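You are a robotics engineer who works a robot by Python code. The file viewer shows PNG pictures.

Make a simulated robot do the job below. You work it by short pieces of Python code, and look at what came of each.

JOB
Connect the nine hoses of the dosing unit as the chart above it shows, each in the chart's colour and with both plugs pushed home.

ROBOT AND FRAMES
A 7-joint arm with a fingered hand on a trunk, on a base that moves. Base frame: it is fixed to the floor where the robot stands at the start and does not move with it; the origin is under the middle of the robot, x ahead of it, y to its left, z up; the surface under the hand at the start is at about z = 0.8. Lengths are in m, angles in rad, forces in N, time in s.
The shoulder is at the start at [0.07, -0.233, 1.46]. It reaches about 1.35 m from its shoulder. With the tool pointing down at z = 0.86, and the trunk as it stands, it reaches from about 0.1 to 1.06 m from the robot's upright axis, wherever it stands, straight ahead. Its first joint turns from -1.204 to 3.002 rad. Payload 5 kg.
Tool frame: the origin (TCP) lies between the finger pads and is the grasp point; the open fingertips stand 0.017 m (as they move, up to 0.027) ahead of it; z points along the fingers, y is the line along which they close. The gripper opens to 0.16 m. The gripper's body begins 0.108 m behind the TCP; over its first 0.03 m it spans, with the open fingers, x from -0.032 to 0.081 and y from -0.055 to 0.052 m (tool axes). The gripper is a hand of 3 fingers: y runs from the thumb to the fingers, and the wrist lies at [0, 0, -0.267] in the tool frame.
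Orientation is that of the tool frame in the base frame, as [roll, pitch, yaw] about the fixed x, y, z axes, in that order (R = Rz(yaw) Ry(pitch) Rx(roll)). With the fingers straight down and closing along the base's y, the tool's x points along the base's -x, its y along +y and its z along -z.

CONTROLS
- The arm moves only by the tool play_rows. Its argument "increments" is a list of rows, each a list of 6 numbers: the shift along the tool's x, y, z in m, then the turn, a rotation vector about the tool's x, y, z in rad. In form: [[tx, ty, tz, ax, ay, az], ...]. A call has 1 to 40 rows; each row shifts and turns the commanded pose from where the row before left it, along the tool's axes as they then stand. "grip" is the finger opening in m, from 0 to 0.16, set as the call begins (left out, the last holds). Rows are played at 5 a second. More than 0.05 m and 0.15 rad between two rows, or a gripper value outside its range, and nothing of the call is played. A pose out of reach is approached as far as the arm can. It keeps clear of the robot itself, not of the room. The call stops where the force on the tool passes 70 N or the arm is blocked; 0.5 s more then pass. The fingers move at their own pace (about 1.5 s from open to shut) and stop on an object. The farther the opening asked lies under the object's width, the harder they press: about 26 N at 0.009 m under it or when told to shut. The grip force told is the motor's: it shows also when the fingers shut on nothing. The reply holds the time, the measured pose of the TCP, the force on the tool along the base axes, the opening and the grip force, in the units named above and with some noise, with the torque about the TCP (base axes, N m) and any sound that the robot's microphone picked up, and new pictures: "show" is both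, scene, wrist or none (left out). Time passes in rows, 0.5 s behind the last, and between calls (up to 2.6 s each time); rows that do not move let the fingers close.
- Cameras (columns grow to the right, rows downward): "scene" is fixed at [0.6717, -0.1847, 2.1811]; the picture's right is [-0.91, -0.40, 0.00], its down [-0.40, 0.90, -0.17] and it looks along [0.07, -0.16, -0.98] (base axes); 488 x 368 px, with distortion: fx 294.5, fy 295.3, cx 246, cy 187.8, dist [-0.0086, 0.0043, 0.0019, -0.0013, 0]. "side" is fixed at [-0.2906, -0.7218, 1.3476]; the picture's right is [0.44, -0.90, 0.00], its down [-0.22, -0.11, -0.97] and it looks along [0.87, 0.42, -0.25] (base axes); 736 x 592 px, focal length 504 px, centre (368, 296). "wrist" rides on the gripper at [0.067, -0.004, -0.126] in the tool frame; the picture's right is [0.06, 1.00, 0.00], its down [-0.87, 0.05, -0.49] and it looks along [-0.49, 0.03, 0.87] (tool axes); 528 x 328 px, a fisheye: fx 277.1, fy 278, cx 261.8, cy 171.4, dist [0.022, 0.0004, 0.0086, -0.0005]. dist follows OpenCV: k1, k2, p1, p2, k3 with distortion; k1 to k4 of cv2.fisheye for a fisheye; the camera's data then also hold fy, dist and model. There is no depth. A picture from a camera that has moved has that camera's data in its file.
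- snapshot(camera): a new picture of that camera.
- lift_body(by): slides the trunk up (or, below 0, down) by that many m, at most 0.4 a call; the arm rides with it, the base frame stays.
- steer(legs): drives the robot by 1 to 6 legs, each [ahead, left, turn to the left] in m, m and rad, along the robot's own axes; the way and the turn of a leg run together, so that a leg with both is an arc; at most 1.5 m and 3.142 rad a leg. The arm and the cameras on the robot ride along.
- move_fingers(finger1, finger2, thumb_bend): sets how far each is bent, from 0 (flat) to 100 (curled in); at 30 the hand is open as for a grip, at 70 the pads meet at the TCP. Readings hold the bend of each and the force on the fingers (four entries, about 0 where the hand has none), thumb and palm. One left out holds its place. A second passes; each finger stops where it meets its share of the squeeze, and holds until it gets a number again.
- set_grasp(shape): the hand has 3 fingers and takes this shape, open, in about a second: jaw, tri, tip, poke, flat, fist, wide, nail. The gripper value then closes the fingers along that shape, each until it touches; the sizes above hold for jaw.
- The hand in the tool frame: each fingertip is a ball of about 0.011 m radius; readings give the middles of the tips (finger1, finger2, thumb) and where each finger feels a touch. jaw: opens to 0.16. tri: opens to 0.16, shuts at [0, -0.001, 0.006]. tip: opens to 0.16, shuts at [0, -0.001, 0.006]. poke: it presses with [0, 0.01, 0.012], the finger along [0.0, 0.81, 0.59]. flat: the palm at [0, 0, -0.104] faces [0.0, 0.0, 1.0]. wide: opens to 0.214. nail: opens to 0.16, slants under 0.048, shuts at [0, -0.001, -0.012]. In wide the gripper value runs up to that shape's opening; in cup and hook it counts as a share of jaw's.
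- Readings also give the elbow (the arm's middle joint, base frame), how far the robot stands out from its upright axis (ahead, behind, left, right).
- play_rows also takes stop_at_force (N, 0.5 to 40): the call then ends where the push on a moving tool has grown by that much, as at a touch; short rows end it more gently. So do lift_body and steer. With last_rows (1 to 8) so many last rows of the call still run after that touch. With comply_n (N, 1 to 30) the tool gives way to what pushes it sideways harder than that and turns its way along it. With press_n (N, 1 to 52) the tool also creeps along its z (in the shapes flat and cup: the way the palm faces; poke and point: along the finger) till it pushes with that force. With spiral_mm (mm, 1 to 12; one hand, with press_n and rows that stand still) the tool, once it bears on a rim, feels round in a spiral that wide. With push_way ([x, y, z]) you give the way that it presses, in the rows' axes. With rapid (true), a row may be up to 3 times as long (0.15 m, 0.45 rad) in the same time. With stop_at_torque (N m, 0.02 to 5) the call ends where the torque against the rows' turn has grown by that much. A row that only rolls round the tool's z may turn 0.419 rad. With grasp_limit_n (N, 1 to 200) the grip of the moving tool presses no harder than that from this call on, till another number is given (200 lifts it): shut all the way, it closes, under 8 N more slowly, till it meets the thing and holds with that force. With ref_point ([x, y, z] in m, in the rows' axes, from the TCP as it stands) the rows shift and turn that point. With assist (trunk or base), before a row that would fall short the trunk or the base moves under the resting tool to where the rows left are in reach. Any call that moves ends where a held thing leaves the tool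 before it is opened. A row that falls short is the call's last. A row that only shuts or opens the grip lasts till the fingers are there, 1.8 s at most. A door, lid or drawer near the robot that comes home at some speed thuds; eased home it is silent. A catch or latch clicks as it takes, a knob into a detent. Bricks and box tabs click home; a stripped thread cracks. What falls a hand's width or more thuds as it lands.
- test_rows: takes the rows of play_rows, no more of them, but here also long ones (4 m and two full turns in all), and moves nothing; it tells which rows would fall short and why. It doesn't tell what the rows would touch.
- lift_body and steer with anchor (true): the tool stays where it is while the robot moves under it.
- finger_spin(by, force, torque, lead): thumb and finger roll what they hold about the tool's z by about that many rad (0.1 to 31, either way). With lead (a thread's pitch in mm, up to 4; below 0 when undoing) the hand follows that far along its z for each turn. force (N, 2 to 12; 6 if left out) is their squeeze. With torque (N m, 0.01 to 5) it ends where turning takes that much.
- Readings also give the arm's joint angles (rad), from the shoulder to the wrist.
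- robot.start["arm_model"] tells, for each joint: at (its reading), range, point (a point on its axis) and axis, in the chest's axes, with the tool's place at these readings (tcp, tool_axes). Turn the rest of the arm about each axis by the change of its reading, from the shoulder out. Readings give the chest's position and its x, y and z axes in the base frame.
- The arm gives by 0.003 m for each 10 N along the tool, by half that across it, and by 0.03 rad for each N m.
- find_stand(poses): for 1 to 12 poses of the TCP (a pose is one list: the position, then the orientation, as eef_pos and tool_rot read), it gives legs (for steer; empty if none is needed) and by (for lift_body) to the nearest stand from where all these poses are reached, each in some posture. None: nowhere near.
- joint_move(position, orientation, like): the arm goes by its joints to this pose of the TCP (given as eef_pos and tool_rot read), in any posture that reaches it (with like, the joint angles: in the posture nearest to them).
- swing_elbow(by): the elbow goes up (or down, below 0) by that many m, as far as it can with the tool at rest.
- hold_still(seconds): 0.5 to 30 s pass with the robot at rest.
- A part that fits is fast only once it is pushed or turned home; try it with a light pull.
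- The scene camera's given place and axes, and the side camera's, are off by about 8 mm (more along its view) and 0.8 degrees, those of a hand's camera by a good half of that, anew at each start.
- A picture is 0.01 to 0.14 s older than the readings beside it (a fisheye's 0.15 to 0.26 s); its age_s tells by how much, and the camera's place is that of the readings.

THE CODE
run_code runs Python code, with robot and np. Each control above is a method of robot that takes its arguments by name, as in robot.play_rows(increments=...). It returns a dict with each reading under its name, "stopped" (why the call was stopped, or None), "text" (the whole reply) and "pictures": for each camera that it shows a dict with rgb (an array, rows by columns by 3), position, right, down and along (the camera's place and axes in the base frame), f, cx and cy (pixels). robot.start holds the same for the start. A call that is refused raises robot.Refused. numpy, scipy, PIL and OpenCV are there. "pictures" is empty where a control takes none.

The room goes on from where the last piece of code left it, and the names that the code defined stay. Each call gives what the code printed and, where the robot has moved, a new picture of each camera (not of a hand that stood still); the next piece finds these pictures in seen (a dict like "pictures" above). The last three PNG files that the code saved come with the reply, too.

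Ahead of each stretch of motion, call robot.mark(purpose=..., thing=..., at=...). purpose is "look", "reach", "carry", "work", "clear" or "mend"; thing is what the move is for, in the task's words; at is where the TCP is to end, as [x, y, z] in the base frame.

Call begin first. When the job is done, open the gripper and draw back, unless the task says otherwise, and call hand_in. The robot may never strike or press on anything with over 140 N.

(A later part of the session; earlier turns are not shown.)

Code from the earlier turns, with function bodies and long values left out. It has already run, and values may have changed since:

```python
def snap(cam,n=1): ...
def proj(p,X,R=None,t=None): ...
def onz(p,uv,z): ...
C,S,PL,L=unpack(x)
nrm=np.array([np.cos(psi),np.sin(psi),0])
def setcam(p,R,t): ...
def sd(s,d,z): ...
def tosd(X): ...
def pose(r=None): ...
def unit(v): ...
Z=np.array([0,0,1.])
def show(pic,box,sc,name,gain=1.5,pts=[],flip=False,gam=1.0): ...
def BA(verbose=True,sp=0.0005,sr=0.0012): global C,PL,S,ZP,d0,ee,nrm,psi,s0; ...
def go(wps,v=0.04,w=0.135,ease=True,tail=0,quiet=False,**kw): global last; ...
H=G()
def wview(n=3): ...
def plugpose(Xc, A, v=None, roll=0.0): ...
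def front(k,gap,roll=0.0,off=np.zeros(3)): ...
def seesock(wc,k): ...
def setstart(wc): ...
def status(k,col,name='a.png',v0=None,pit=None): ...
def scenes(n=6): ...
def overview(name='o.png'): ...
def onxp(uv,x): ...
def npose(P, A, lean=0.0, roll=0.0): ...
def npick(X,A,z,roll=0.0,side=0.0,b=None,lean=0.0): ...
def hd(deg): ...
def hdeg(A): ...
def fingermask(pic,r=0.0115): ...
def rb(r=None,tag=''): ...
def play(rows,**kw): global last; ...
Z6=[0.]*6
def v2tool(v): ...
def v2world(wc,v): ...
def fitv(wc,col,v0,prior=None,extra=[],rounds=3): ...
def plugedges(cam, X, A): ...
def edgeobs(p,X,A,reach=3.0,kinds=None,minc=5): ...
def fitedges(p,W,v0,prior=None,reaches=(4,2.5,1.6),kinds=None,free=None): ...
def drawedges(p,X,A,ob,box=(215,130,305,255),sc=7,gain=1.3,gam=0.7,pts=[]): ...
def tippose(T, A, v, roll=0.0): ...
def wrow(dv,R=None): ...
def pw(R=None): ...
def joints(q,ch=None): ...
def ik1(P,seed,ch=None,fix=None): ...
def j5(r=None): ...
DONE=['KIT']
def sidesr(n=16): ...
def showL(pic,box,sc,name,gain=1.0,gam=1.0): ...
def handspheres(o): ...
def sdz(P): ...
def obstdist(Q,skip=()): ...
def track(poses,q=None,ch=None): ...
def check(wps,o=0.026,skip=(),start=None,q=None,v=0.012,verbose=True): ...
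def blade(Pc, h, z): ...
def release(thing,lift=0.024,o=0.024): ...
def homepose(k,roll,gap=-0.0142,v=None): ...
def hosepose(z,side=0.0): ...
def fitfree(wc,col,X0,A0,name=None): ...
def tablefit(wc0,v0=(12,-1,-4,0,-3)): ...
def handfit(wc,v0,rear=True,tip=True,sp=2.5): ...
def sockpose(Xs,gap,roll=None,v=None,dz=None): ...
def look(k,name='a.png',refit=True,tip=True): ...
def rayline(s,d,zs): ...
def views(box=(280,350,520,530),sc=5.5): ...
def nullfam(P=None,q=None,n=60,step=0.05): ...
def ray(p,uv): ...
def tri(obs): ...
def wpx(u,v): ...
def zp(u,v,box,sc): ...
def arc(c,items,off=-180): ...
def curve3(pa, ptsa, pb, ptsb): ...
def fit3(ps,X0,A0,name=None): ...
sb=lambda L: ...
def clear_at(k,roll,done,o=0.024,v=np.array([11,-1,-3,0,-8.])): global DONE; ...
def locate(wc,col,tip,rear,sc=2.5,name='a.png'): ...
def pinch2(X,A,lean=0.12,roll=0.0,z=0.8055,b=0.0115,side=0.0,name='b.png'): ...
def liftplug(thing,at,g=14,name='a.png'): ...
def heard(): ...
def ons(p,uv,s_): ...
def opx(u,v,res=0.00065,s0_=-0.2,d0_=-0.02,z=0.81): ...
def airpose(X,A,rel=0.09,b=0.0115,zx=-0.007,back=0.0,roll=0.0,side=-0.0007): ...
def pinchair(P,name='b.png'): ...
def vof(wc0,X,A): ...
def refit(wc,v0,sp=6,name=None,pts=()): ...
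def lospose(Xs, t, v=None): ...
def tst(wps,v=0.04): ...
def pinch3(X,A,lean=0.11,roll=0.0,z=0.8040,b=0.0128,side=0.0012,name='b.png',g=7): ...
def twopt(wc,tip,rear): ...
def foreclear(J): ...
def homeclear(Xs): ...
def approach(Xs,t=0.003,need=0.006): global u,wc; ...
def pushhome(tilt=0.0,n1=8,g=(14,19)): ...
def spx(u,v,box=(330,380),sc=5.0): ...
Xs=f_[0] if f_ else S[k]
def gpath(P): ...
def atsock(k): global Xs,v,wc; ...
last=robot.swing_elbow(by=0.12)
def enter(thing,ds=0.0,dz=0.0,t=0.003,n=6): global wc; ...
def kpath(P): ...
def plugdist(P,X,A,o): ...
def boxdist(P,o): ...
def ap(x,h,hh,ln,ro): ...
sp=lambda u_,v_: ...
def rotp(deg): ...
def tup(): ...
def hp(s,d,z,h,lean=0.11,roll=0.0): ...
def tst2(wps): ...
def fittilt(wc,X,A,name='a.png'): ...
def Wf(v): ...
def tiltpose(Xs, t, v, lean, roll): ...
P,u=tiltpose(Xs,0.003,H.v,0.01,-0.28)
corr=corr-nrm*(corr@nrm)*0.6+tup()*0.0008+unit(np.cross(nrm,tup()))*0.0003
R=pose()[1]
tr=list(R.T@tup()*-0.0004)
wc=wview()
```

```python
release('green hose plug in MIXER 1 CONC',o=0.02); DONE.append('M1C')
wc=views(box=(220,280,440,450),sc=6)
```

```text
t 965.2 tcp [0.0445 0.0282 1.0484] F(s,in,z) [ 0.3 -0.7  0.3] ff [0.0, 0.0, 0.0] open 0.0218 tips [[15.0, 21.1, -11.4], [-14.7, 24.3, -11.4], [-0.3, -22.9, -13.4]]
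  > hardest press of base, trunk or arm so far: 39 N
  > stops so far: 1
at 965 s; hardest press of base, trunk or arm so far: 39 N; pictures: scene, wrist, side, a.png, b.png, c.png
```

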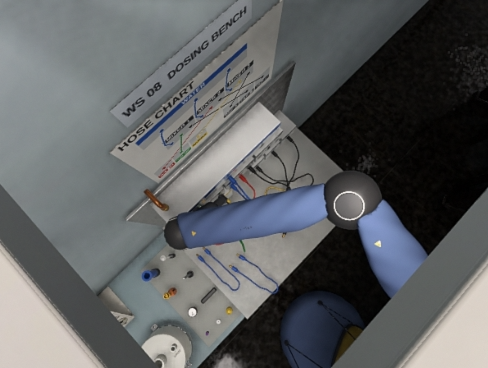

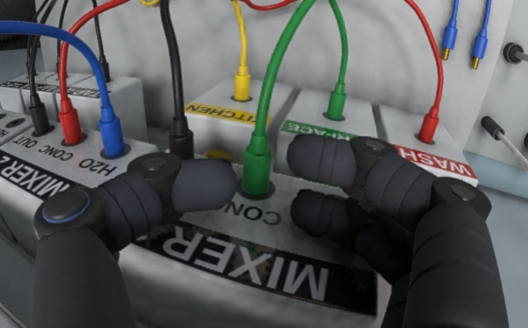

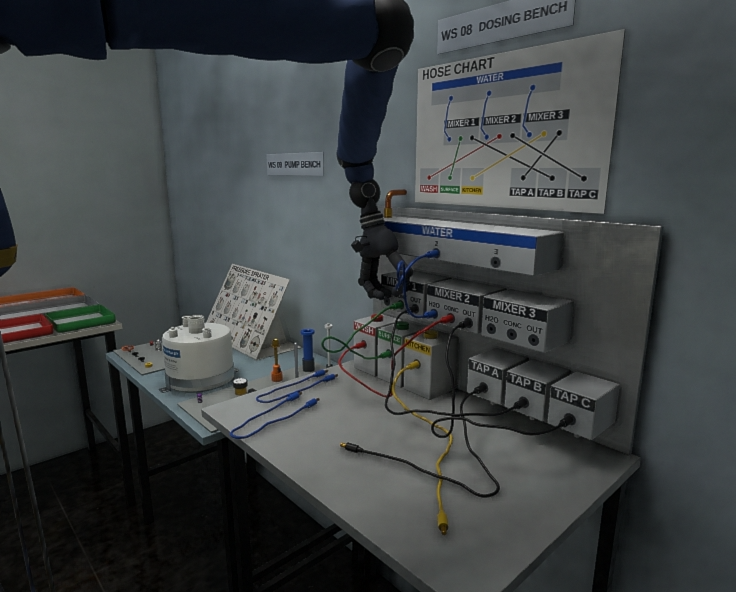

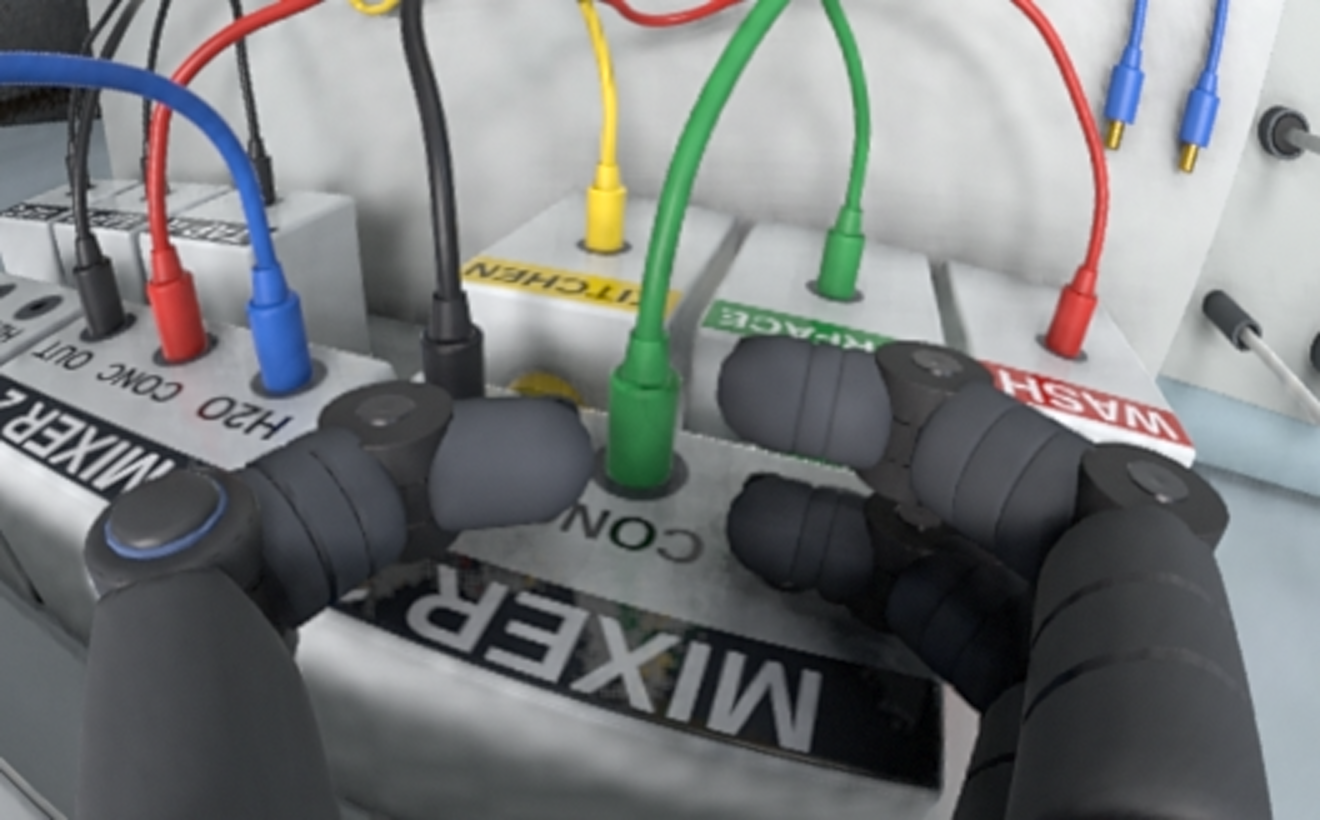

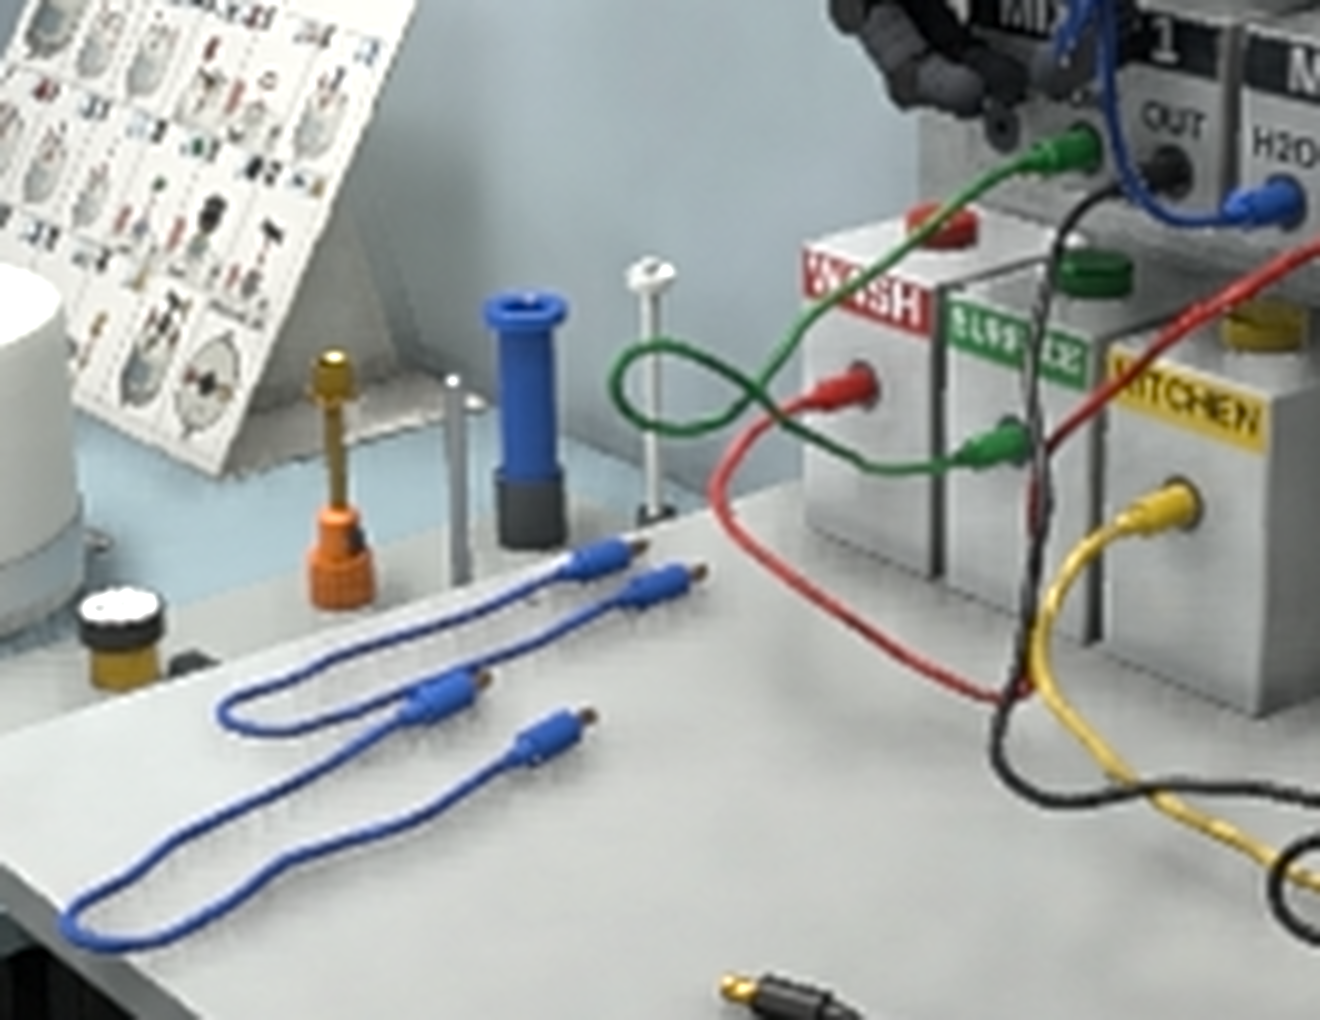

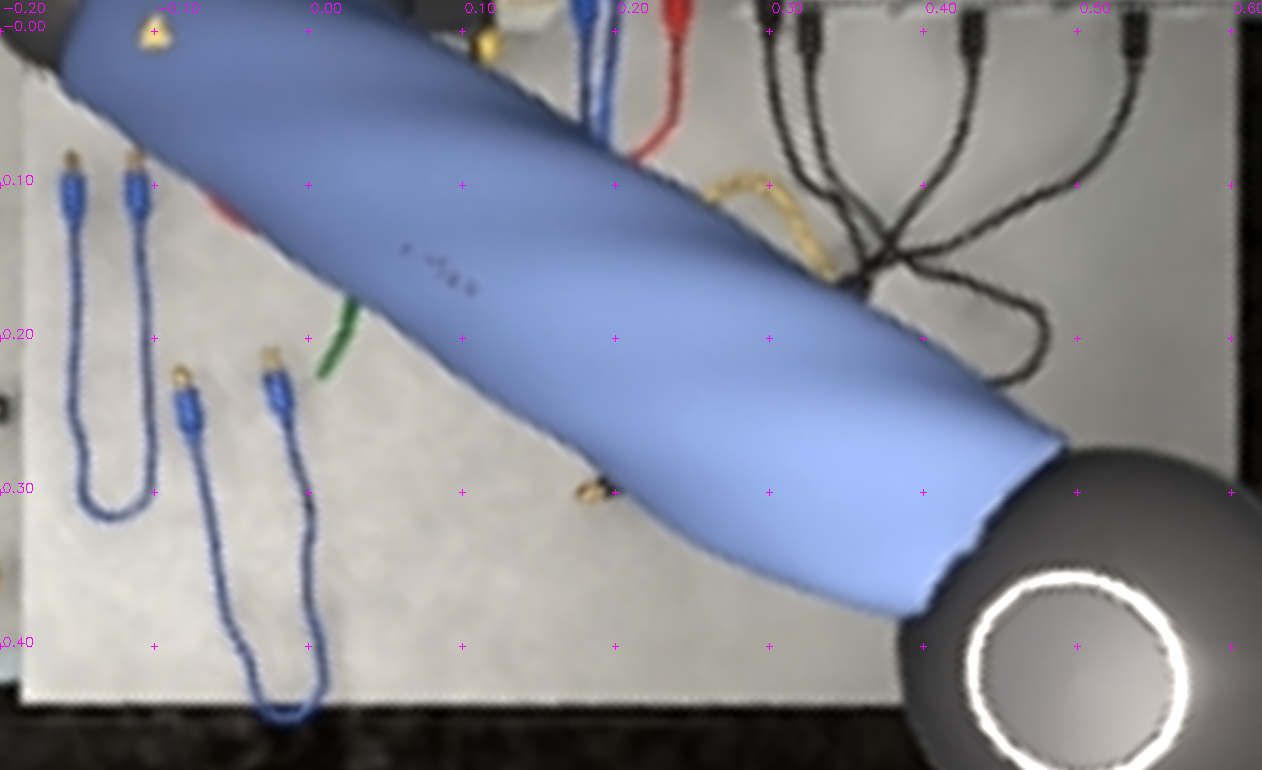

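```python
sv=sidesr(8); scv=setcam(snap('scene',10),*C['scene'])
showL(scv,(130,230,260,330),10,'a.png',1.3,0.85)
def tri2(p1,uv1,p2,uv2):
    zs=np.linspace(0.6,1.3,1401); a=np.array([onz(p1,np.array(uv1,float),z_) for z_ in (0.6,1.3)]); b=np.array([onz(p2,np.array(uv2,float),z_) for z_ in (0.6,0.9)])
    d1=unit(a[1]-a[0]); d2=unit(b[1]-b[0]); t=np.linalg.lstsq(np.c_[d1,-d2],b[0]-a[0],rcond=None)[0]; Pa=a[0]+d1*t[0]; Pb=b[0]+d2*t[1]
    return tosd((Pa+Pb)/2).round(3), round(np.linalg.norm(Pa-Pb)*1000,1)
sp=lambda x,y:(220+x/6-0.5,280+y/6-0.5)
ap=proj(scv,sd(0.009,0.225,0.81))[0]
print('green apex',tri2(scv,ap,sv,sp(614,385)))
```

```text
green apex (array([0.014, 0.221, 0.964]), np.float64(1.3))
at 965 s; hardest press of base, trunk or arm so far: 39 N; pictures: a.png
```

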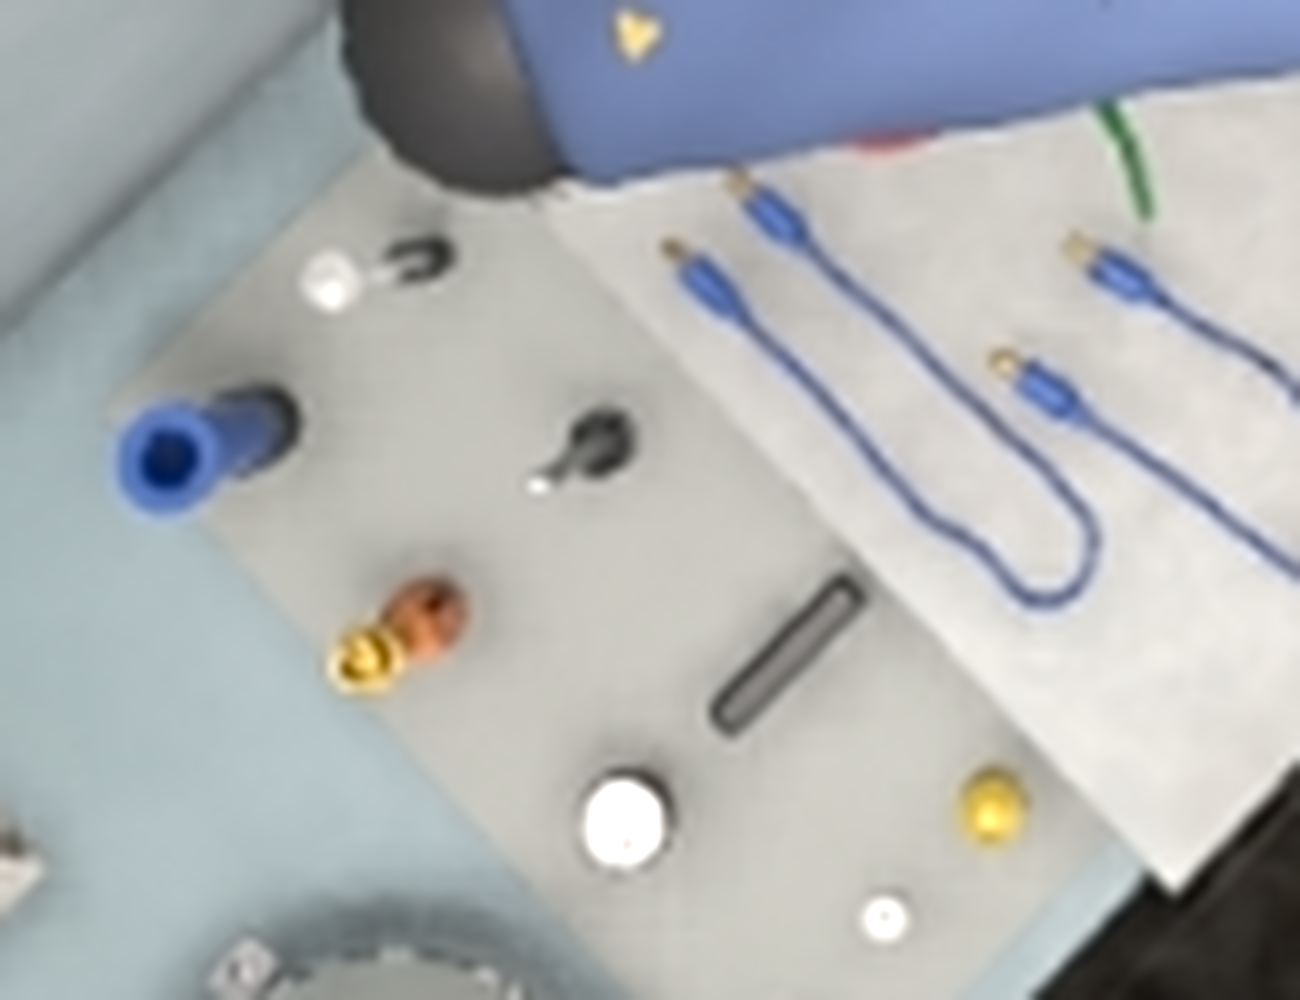

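```python
cp_=lambda x,y:(130+x/10-0.5,230+y/10-0.5)
for nm,a,b in [('white rod top',(330,281),(651,272)),('grey rod top',(538,485),(453,381)),('blue tube top',(169,458),(526,305)),('brass top',(365,661),(333,368))]:
    print(nm,tri2(scv,cp_(*a),sv,sp(*b)))
for nm,t_,r_ in [('B0 right',(730,175),(805,250)),('B0 left',(668,243),(742,322)),('B2 left',(993,355),(1085,418)),('B2 right',(1066,240),(1160,298))]:
    T=onz(scv,np.array(cp_(*t_)),ZP); Rr=onz(scv,np.array(cp_(*r_)),ZP); A_=unit(T-Rr); print(nm,tosd((T+Rr)/2-A_*0.001).round(3),round(hdeg(A_),1))
```

```text
white rod top (array([-0.25 , -0.001,  0.903]), np.float64(1.1))
grey rod top (array([-0.252,  0.119,  0.873]), np.float64(0.5))
blue tube top (array([-0.36 , -0.002,  0.859]), np.float64(1.5))
brass top (array([-0.358,  0.119,  0.852]), np.float64(1.5))
B0 right [-0.112  0.103  0.809] 1.4
B0 left [-0.153  0.105  0.809] -0.2
B2 left [-0.078  0.244  0.809] 11.7
B2 right [-0.019  0.231  0.809] 14.1
at 965 s; hardest press of base, trunk or arm so far: 39 N; pictures: none, as the robot has not moved
```

```python
poly=np.array([sp(*p) for p in [(800,402),(770,418),(745,440),(722,470),(715,495),(730,535),(790,580),(870,632),(940,675),(990,695),(1030,685)]])
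tt=np.linspace(0,len(poly)-1,400); PL=np.c_[np.interp(tt,range(len(poly)),poly[:,0]),np.interp(tt,range(len(poly)),poly[:,1])]
RED=[]
for s_,d_ in [(-0.096,0.055),(-0.088,0.08),(-0.075,0.10),(-0.05,0.124),(-0.02,0.134),(0.02,0.133),(0.06,0.117)]:
    uv=proj(scv,sd(s_,d_,0.81))[0]; zs=np.arange(0.80,0.90,0.001); Ps=np.array([onz(scv,uv,z_) for z_ in zs]); e=np.linalg.norm(proj(sv,Ps)[:,None]-PL[None],axis=2).min(1)
    loc=[i for i in range(1,len(zs)-1) if e[i]<=e[i-1] and e[i]<e[i+1] and e[i]<1.5]
    print(s_,d_,[(tosd(Ps[i]).round(3).tolist(),round(e[i],1)) for i in loc], e.min().round(1))
```

```text
-0.096 0.055 [([-0.096, 0.055, 0.81], np.float64(0.1)), ([-0.088, 0.062, 0.881], np.float64(0.1))] 0.1
-0.088 0.08 [([-0.086, 0.082, 0.832], np.float64(0.2)), ([-0.081, 0.085, 0.874], np.float64(0.1))] 0.1
-0.075 0.1 [([-0.07, 0.103, 0.859], np.float64(0.0)), ([-0.069, 0.104, 0.869], np.float64(0.0))] 0.0
-0.05 0.124 [([-0.045, 0.127, 0.877], np.float64(0.5))] 0.5
-0.02 0.134 [([-0.017, 0.136, 0.867], np.float64(0.1))] 0.1
0.02 0.133 [([0.021, 0.135, 0.858], np.float64(0.1))] 0.1
0.06 0.117 [([0.06, 0.119, 0.84], np.float64(0.1))] 0.1
at 965 s; hardest press of base, trunk or arm so far: 39 N; pictures: none, as the robot has not moved
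```

```python
X=sd(-0.112,0.103,ZP); A=hd(1.4)
Ph=npick(X,A,0.83,b=0.014,lean=0.07,roll=0.08)
W=[hp(0.02,0.06,1.066,0,0.09,-0.25),hp(-0.06,0.14,1.05,0,0.08,-0.12),hp(-0.108,0.192,0.94,0,0.07,0.02),hp(-0.112,0.185,0.85,1,0.07,0.08),hp(-0.112,0.155,0.831,1,0.07,0.08),Ph]
print(tst2(W)); q=check(W,o=0.021)
```

```text
8
every row is in reach
fingertips at the last pose, as now bent (base frame): [[0.791, -0.032, 0.842], [0.82, -0.039, 0.844], [0.79, -0.078, 0.841]]
39 steps; {'mixers': (11, 'frontf', 0), 'water': (14, 'palm-150', 0)} q end [ 1.38  0.55 -2.05  1.34 -0.87 -0.07  1.16] min margin j5 0.13 j5 [-0.08   0.136  1.189]
at 965 s; hardest press of base, trunk or arm so far: 39 N; pictures: scene, wrist, side
```

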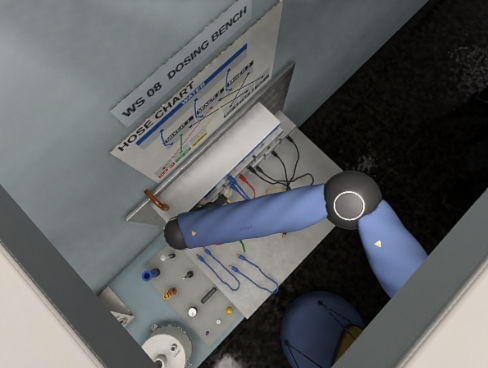

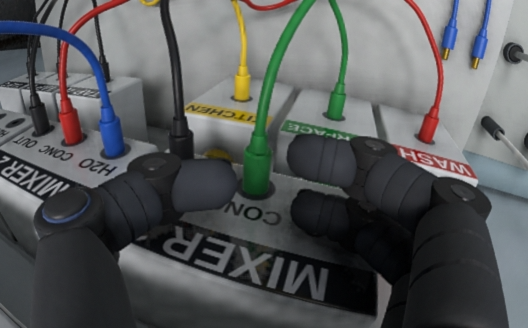

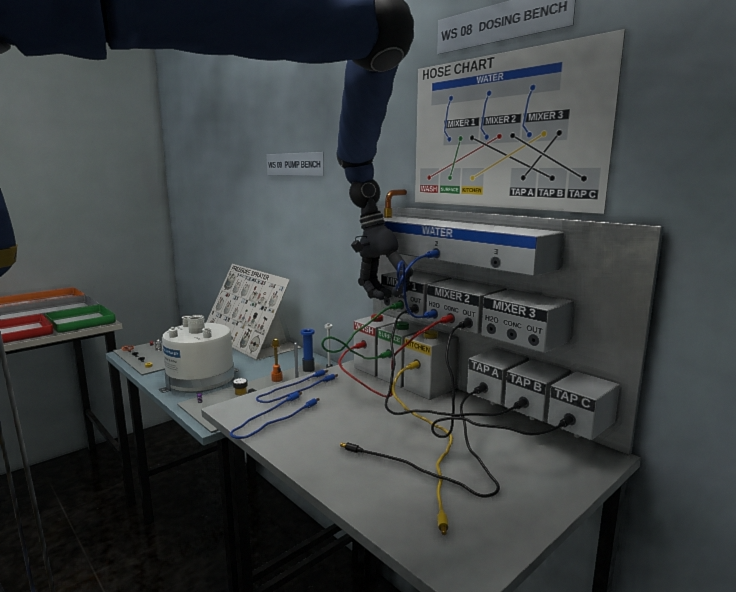

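```python
robot.mark(purpose='reach',thing='plug of the leftmost blue hose',at=[float(x) for x in sd(-0.088,0.117,0.804)])
go(W,v=0.033,tail=3,grip=0.021)
wc=views(box=(220,280,440,450),sc=6)
```

```text
t 969.4 tcp [-0.1132  0.1177  0.8293] F(s,in,z) [ 1.6 -0.8  0.2] ff [0.0, 0.1, 0.0] open 0.0209 tips [[15.0, 21.1, -11.4], [-15.6, 21.3, -11.9], [-0.3, -22.9, -13.4]]
  > hardest press of base, trunk or arm so far: 39 N
  > stops so far: 1
at 969 s; hardest press of base, trunk or arm so far: 39 N; pictures: scene, wrist, side, a.png, b.png, c.png
```

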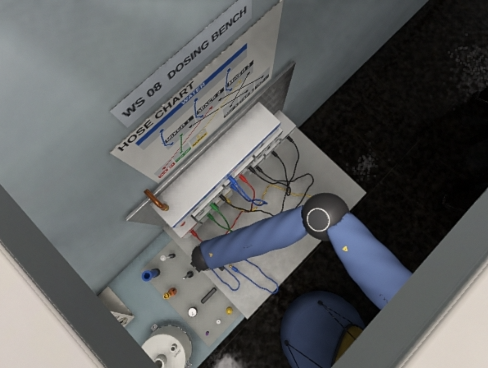

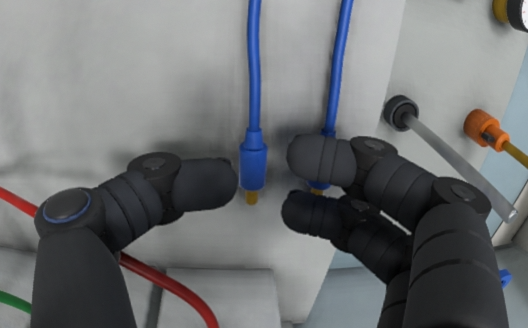

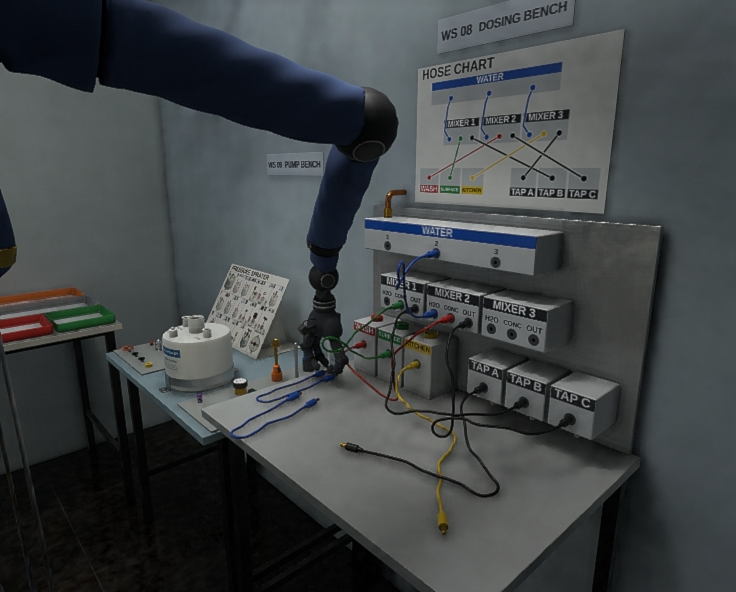

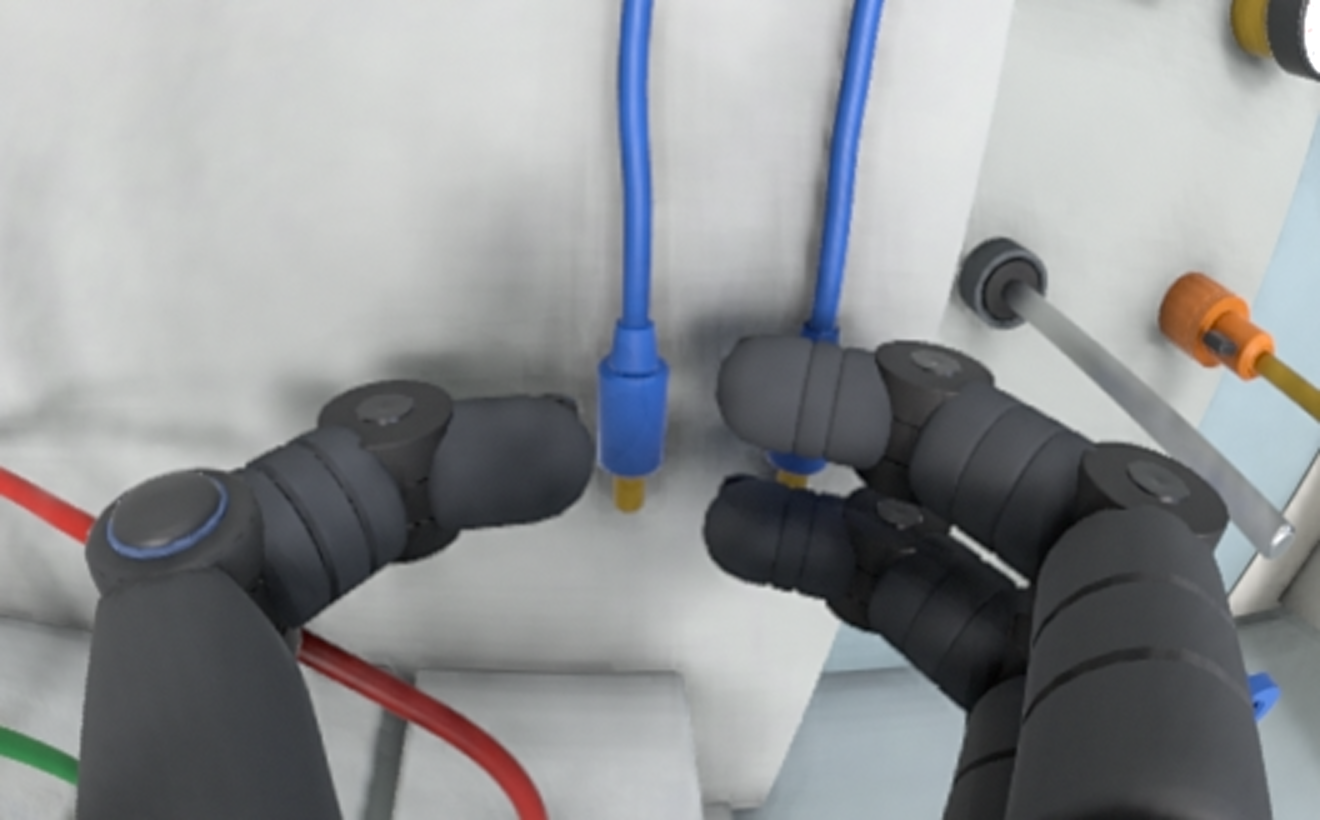

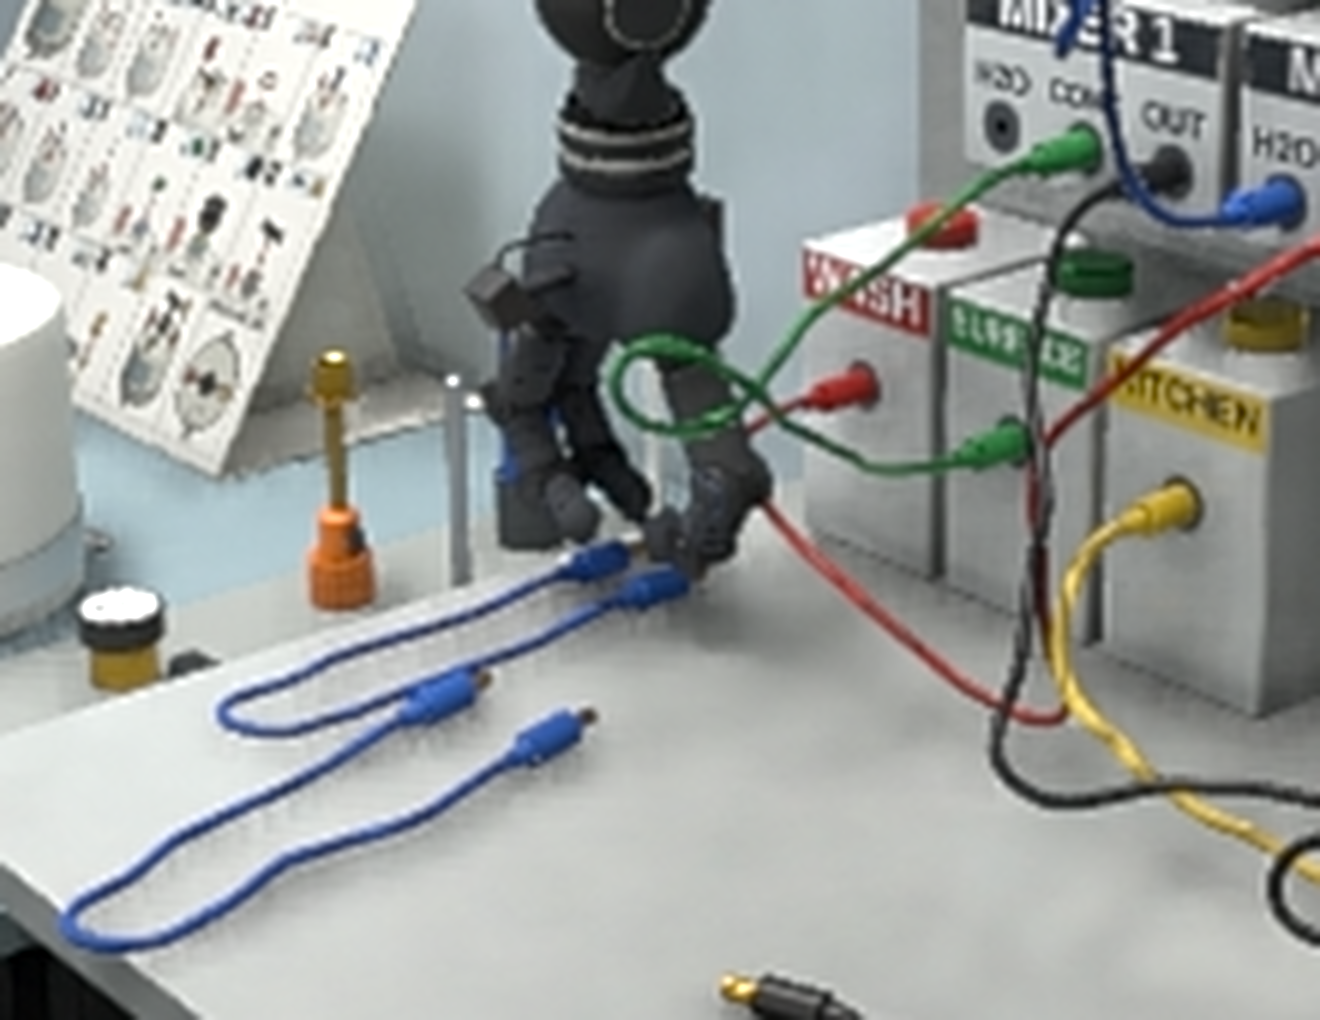

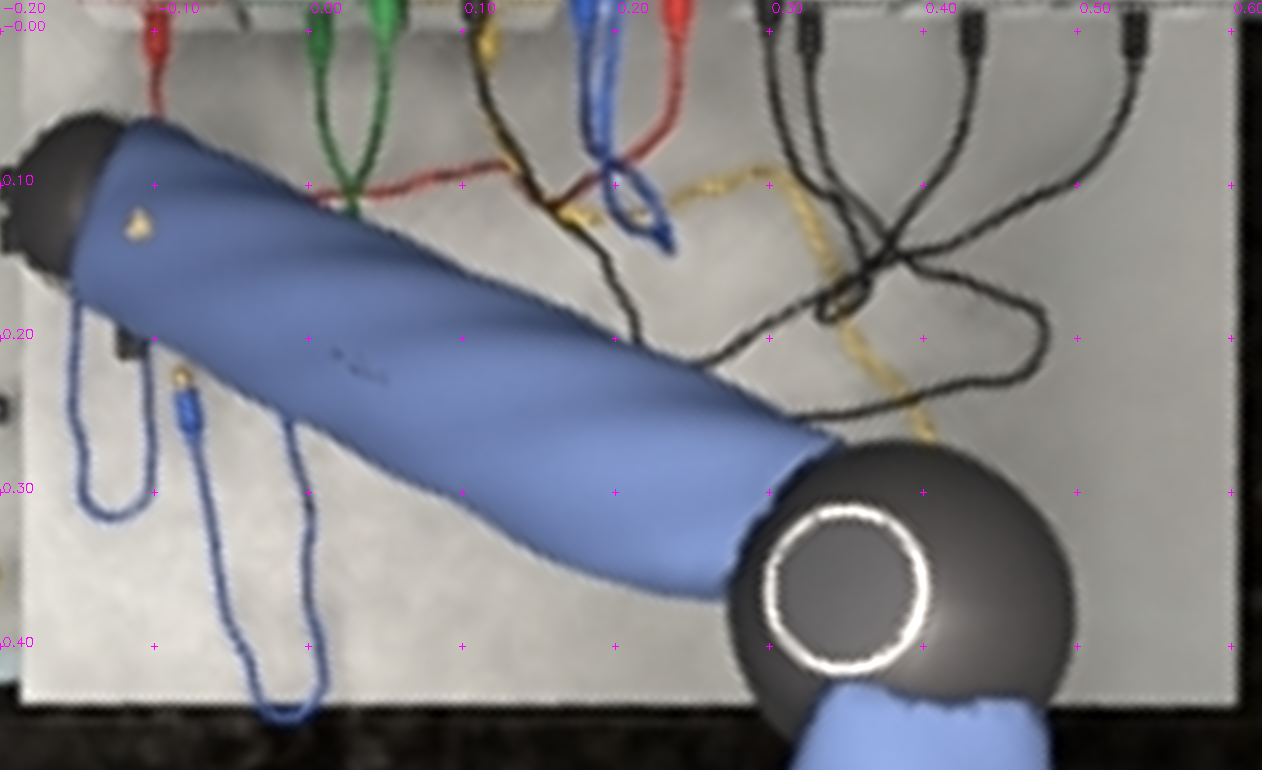

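```python
X,A=locate(wc,'B',(628,510),(636,322))
XN,AN=twopt(wc,(788,503),(820,325)); U=np.cross(Z,A); print('gap',((XN-X)@U).round(4))
P1=npick(X,A,0.8092,roll=0.15,side=-0.001,b=0.0118,lean=0.08)
print(plugdist(P1,X,A,0.021),plugdist(P1,XN,AN,0.021),boxdist(P1,0.021))
```

```text
fit [-0.1121  0.1076  0.8085] 1.5 pitch 1.6 vs area fit [-0.4  0.1  0. ] -0.2 res 0.3 66 in tool [-7.9 -3.1 21.8]
len 50.8 [-0.1531  0.1084  0.8085] 2.5
gap 0.041
(np.float64(6.9), 'frontf') (np.float64(5.4), 'frontf') {'table': (np.float64(4.9), 'thumb')}
at 969 s; hardest press of base, trunk or arm so far: 39 N; pictures: a.png
```

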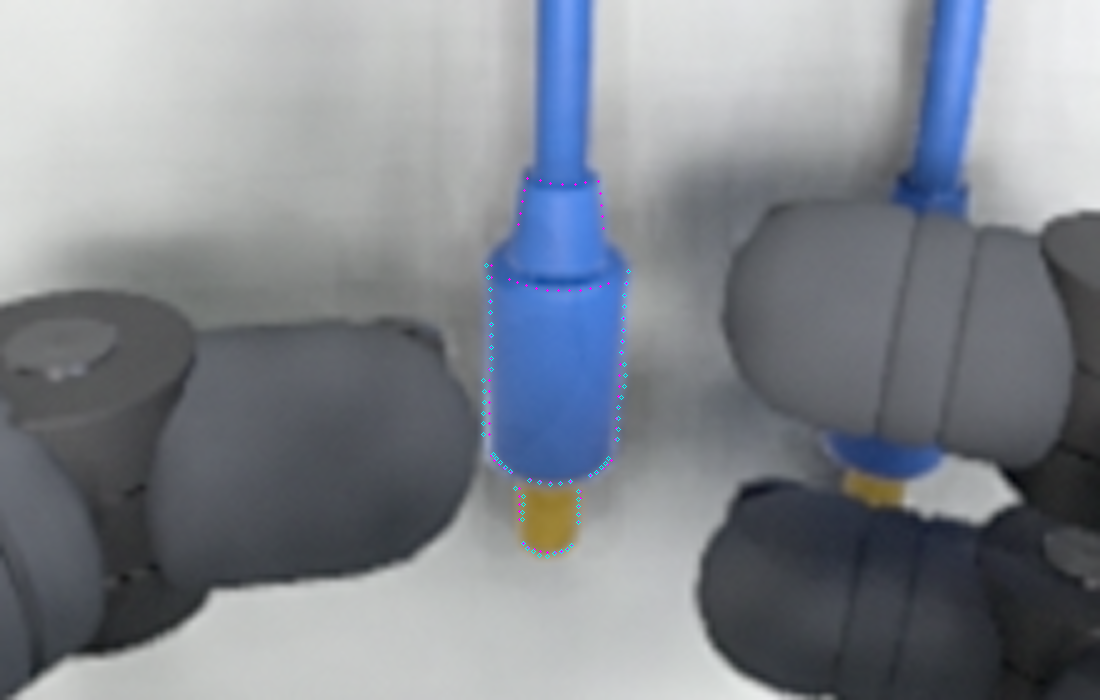

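```python
setstart(wc)
A1=hd(hdeg(A)-12); X1=X-U*0.037-A*0.003
P2=npick(X1,A1,0.8092,roll=0.08,side=-0.001,b=0.0118,lean=0.07)
P3=npick(X1+U*0.007,A1,0.812,roll=0.02,side=0.0,b=0.0118,lean=0.06)
r=go([P1],v=0.012,stop_at_force=5,quiet=True)
if not r['stopped']:
    go([P2,P3],v=0.008,w=0.06,tail=3)
wc=wview(); show(wc,(0,0,528,328),2.5,'a.png',1.2,gam=0.8)
```

```text
t 973.3 tcp [-0.0833  0.1219  0.8129] F(s,in,z) [ 0.3 -0.6 -0.4] ff [0.0, 0.0, 0.0] open 0.0203 tips [[15.0, 21.1, -11.4], [-15.6, 21.3, -11.9], [-0.3, -22.9, -13.4]]
  > hardest press of base, trunk or arm so far: 39 N
  > stops so far: 1
at 973 s; hardest press of base, trunk or arm so far: 39 N; pictures: scene, wrist, side, a.png
```

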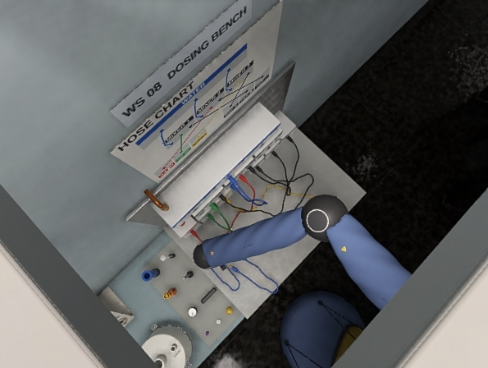

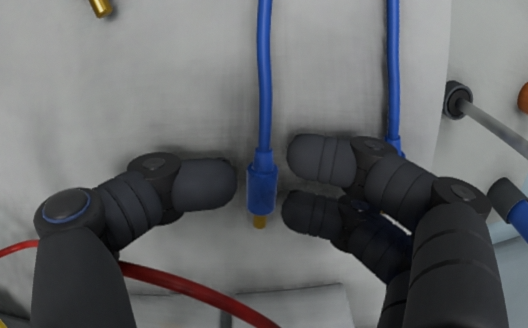

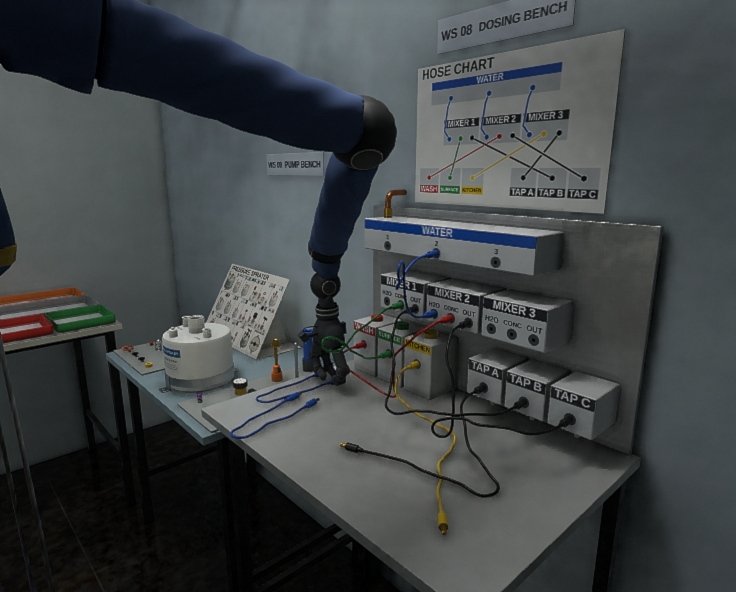

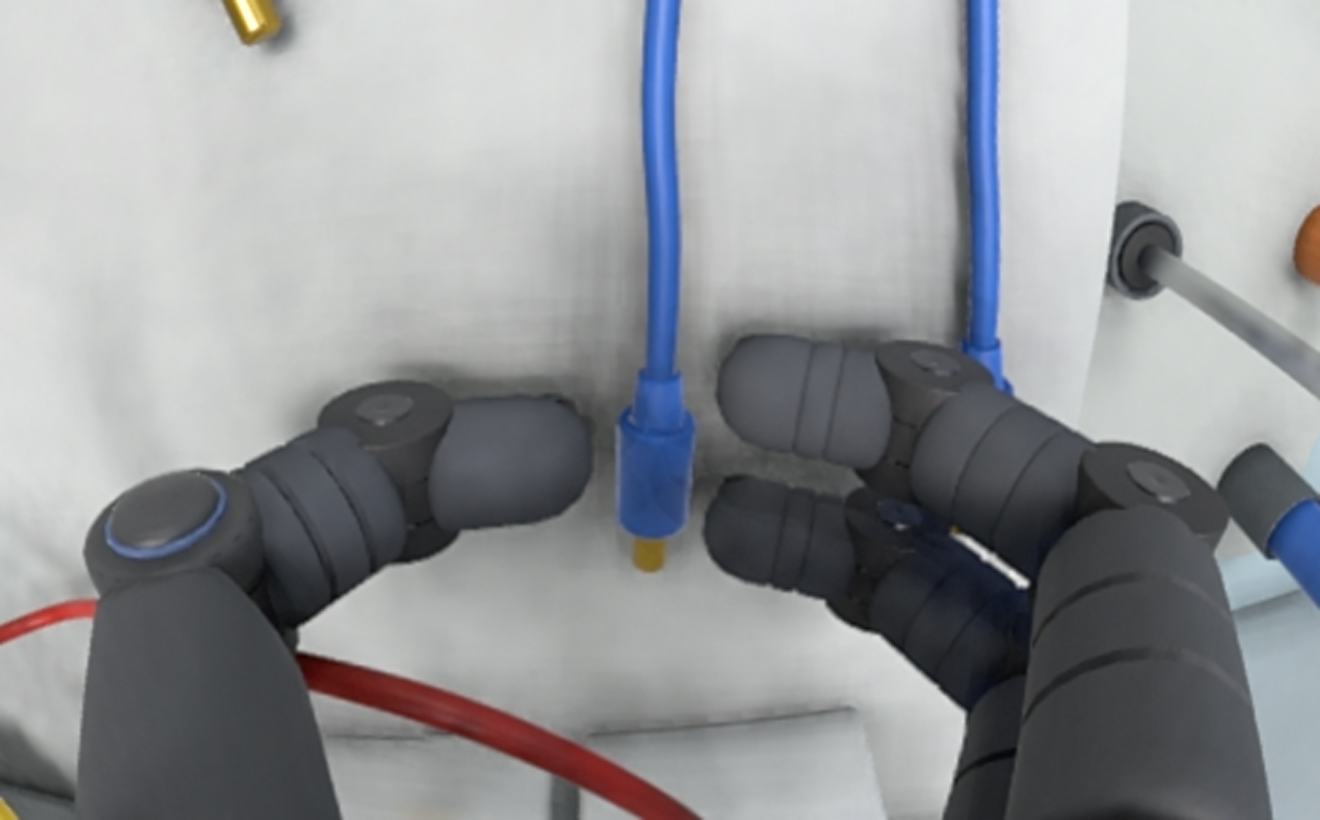

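```python
X,A=locate(wc,'B',(648,571),(660,372))
XN,AN=twopt(wc,(953,535),(983,343))
for roll in (0,0.04):
    P=npick(X,A,0.8036,roll=roll,side=0.0008,b=0.0126,lean=0.06); print(plugdist(P,XN,AN,0.021),boxdist(P,0.021))
```

```text
fit [-0.0833  0.1084  0.8085] -10.7 pitch 1.5 vs area fit [-0.2  0.3  0. ] -0.4 res 0.28 66 in tool [-12.7   2.5   5.3]
len 52.3 [-0.1534  0.1063  0.8085] -0.2
(np.float64(3.5), 'rearf') {'table': (np.float64(3.6), 'thumb')}
(np.float64(5.1), 'rearf') {'table': (np.float64(2.7), 'thumb')}
at 973 s; hardest press of base, trunk or arm so far: 39 N; pictures: a.png
```

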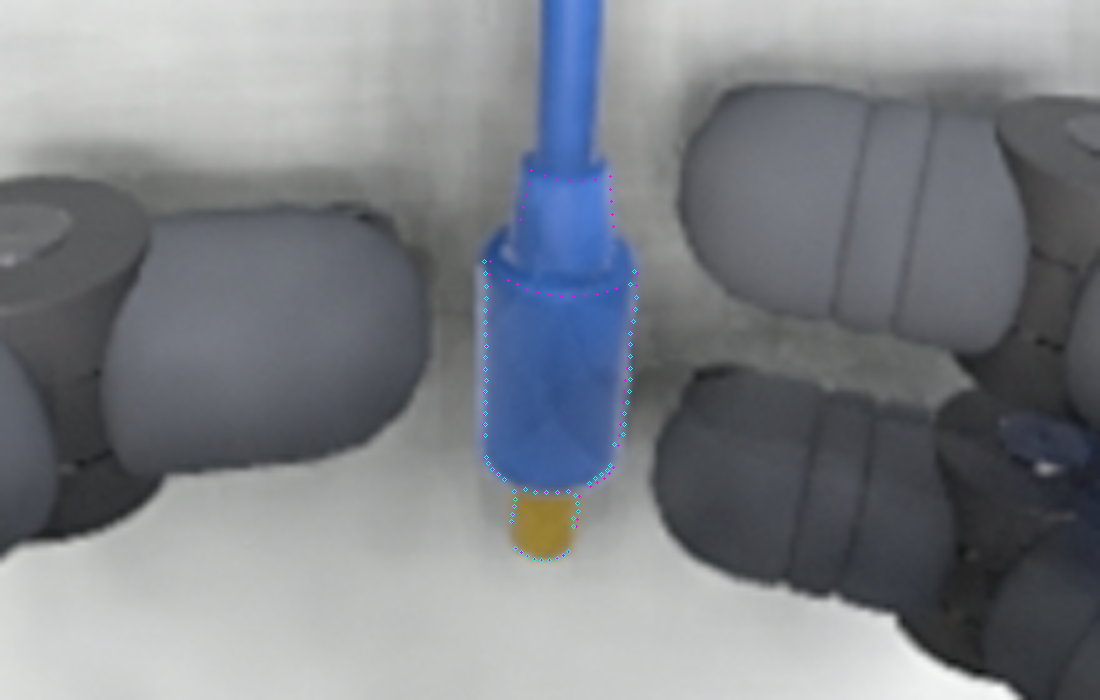

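```python
setstart(wc)
wc=pinch3(X,A,lean=0.06,roll=0.0,z=0.8036,b=0.0126,side=0.0008)
v=refit(wc,H.v)
```

```text
t 974.6 tcp [-0.0861  0.1213  0.8029] F(s,in,z) [0.5 0.2 0.2] ff [0.1, 0.0, 0.0] open 0.0203 tips [[15.0, 21.1, -11.4], [-15.6, 21.3, -11.9], [-0.3, -22.9, -13.4]]
  > hardest press of base, trunk or arm so far: 39 N
  > stops so far: 1
 t 976.4 tcp [-0.0861  0.121   0.8031] F(s,in,z) [ 0.5 -0.6  0.2] ff [2.4, 2.9, 6.5] open 0.0051 tips [[14.4, 6.9, -10.8], [-14.8, 16.1, -11.9], [-0.5, -18.8, -12.9]]
  > touch: [[0.0094, 0.0001, -0.0039], [-0.0204, 0.0074, -0.0042], [-0.0032, -0.0092, -0.0064]]
  > hardest press of base, trunk or arm so far: 39 N
  > stops so far: 1
on bench v [12.2  1.1 -4.7  7.5 -2.1] world pitch 0.9 res 0.24 45
refit [12.2  1.1 -4.6  7.8 -1.7] score 36.8 {0: (16, 0.02), 1: (6, -0.0), 2: (5, 0.17), 4: (10, -0.36), 5: (9, 0.03)}
at 976 s; hardest press of base, trunk or arm so far: 39 N; pictures: scene, wrist, side, b.png
```

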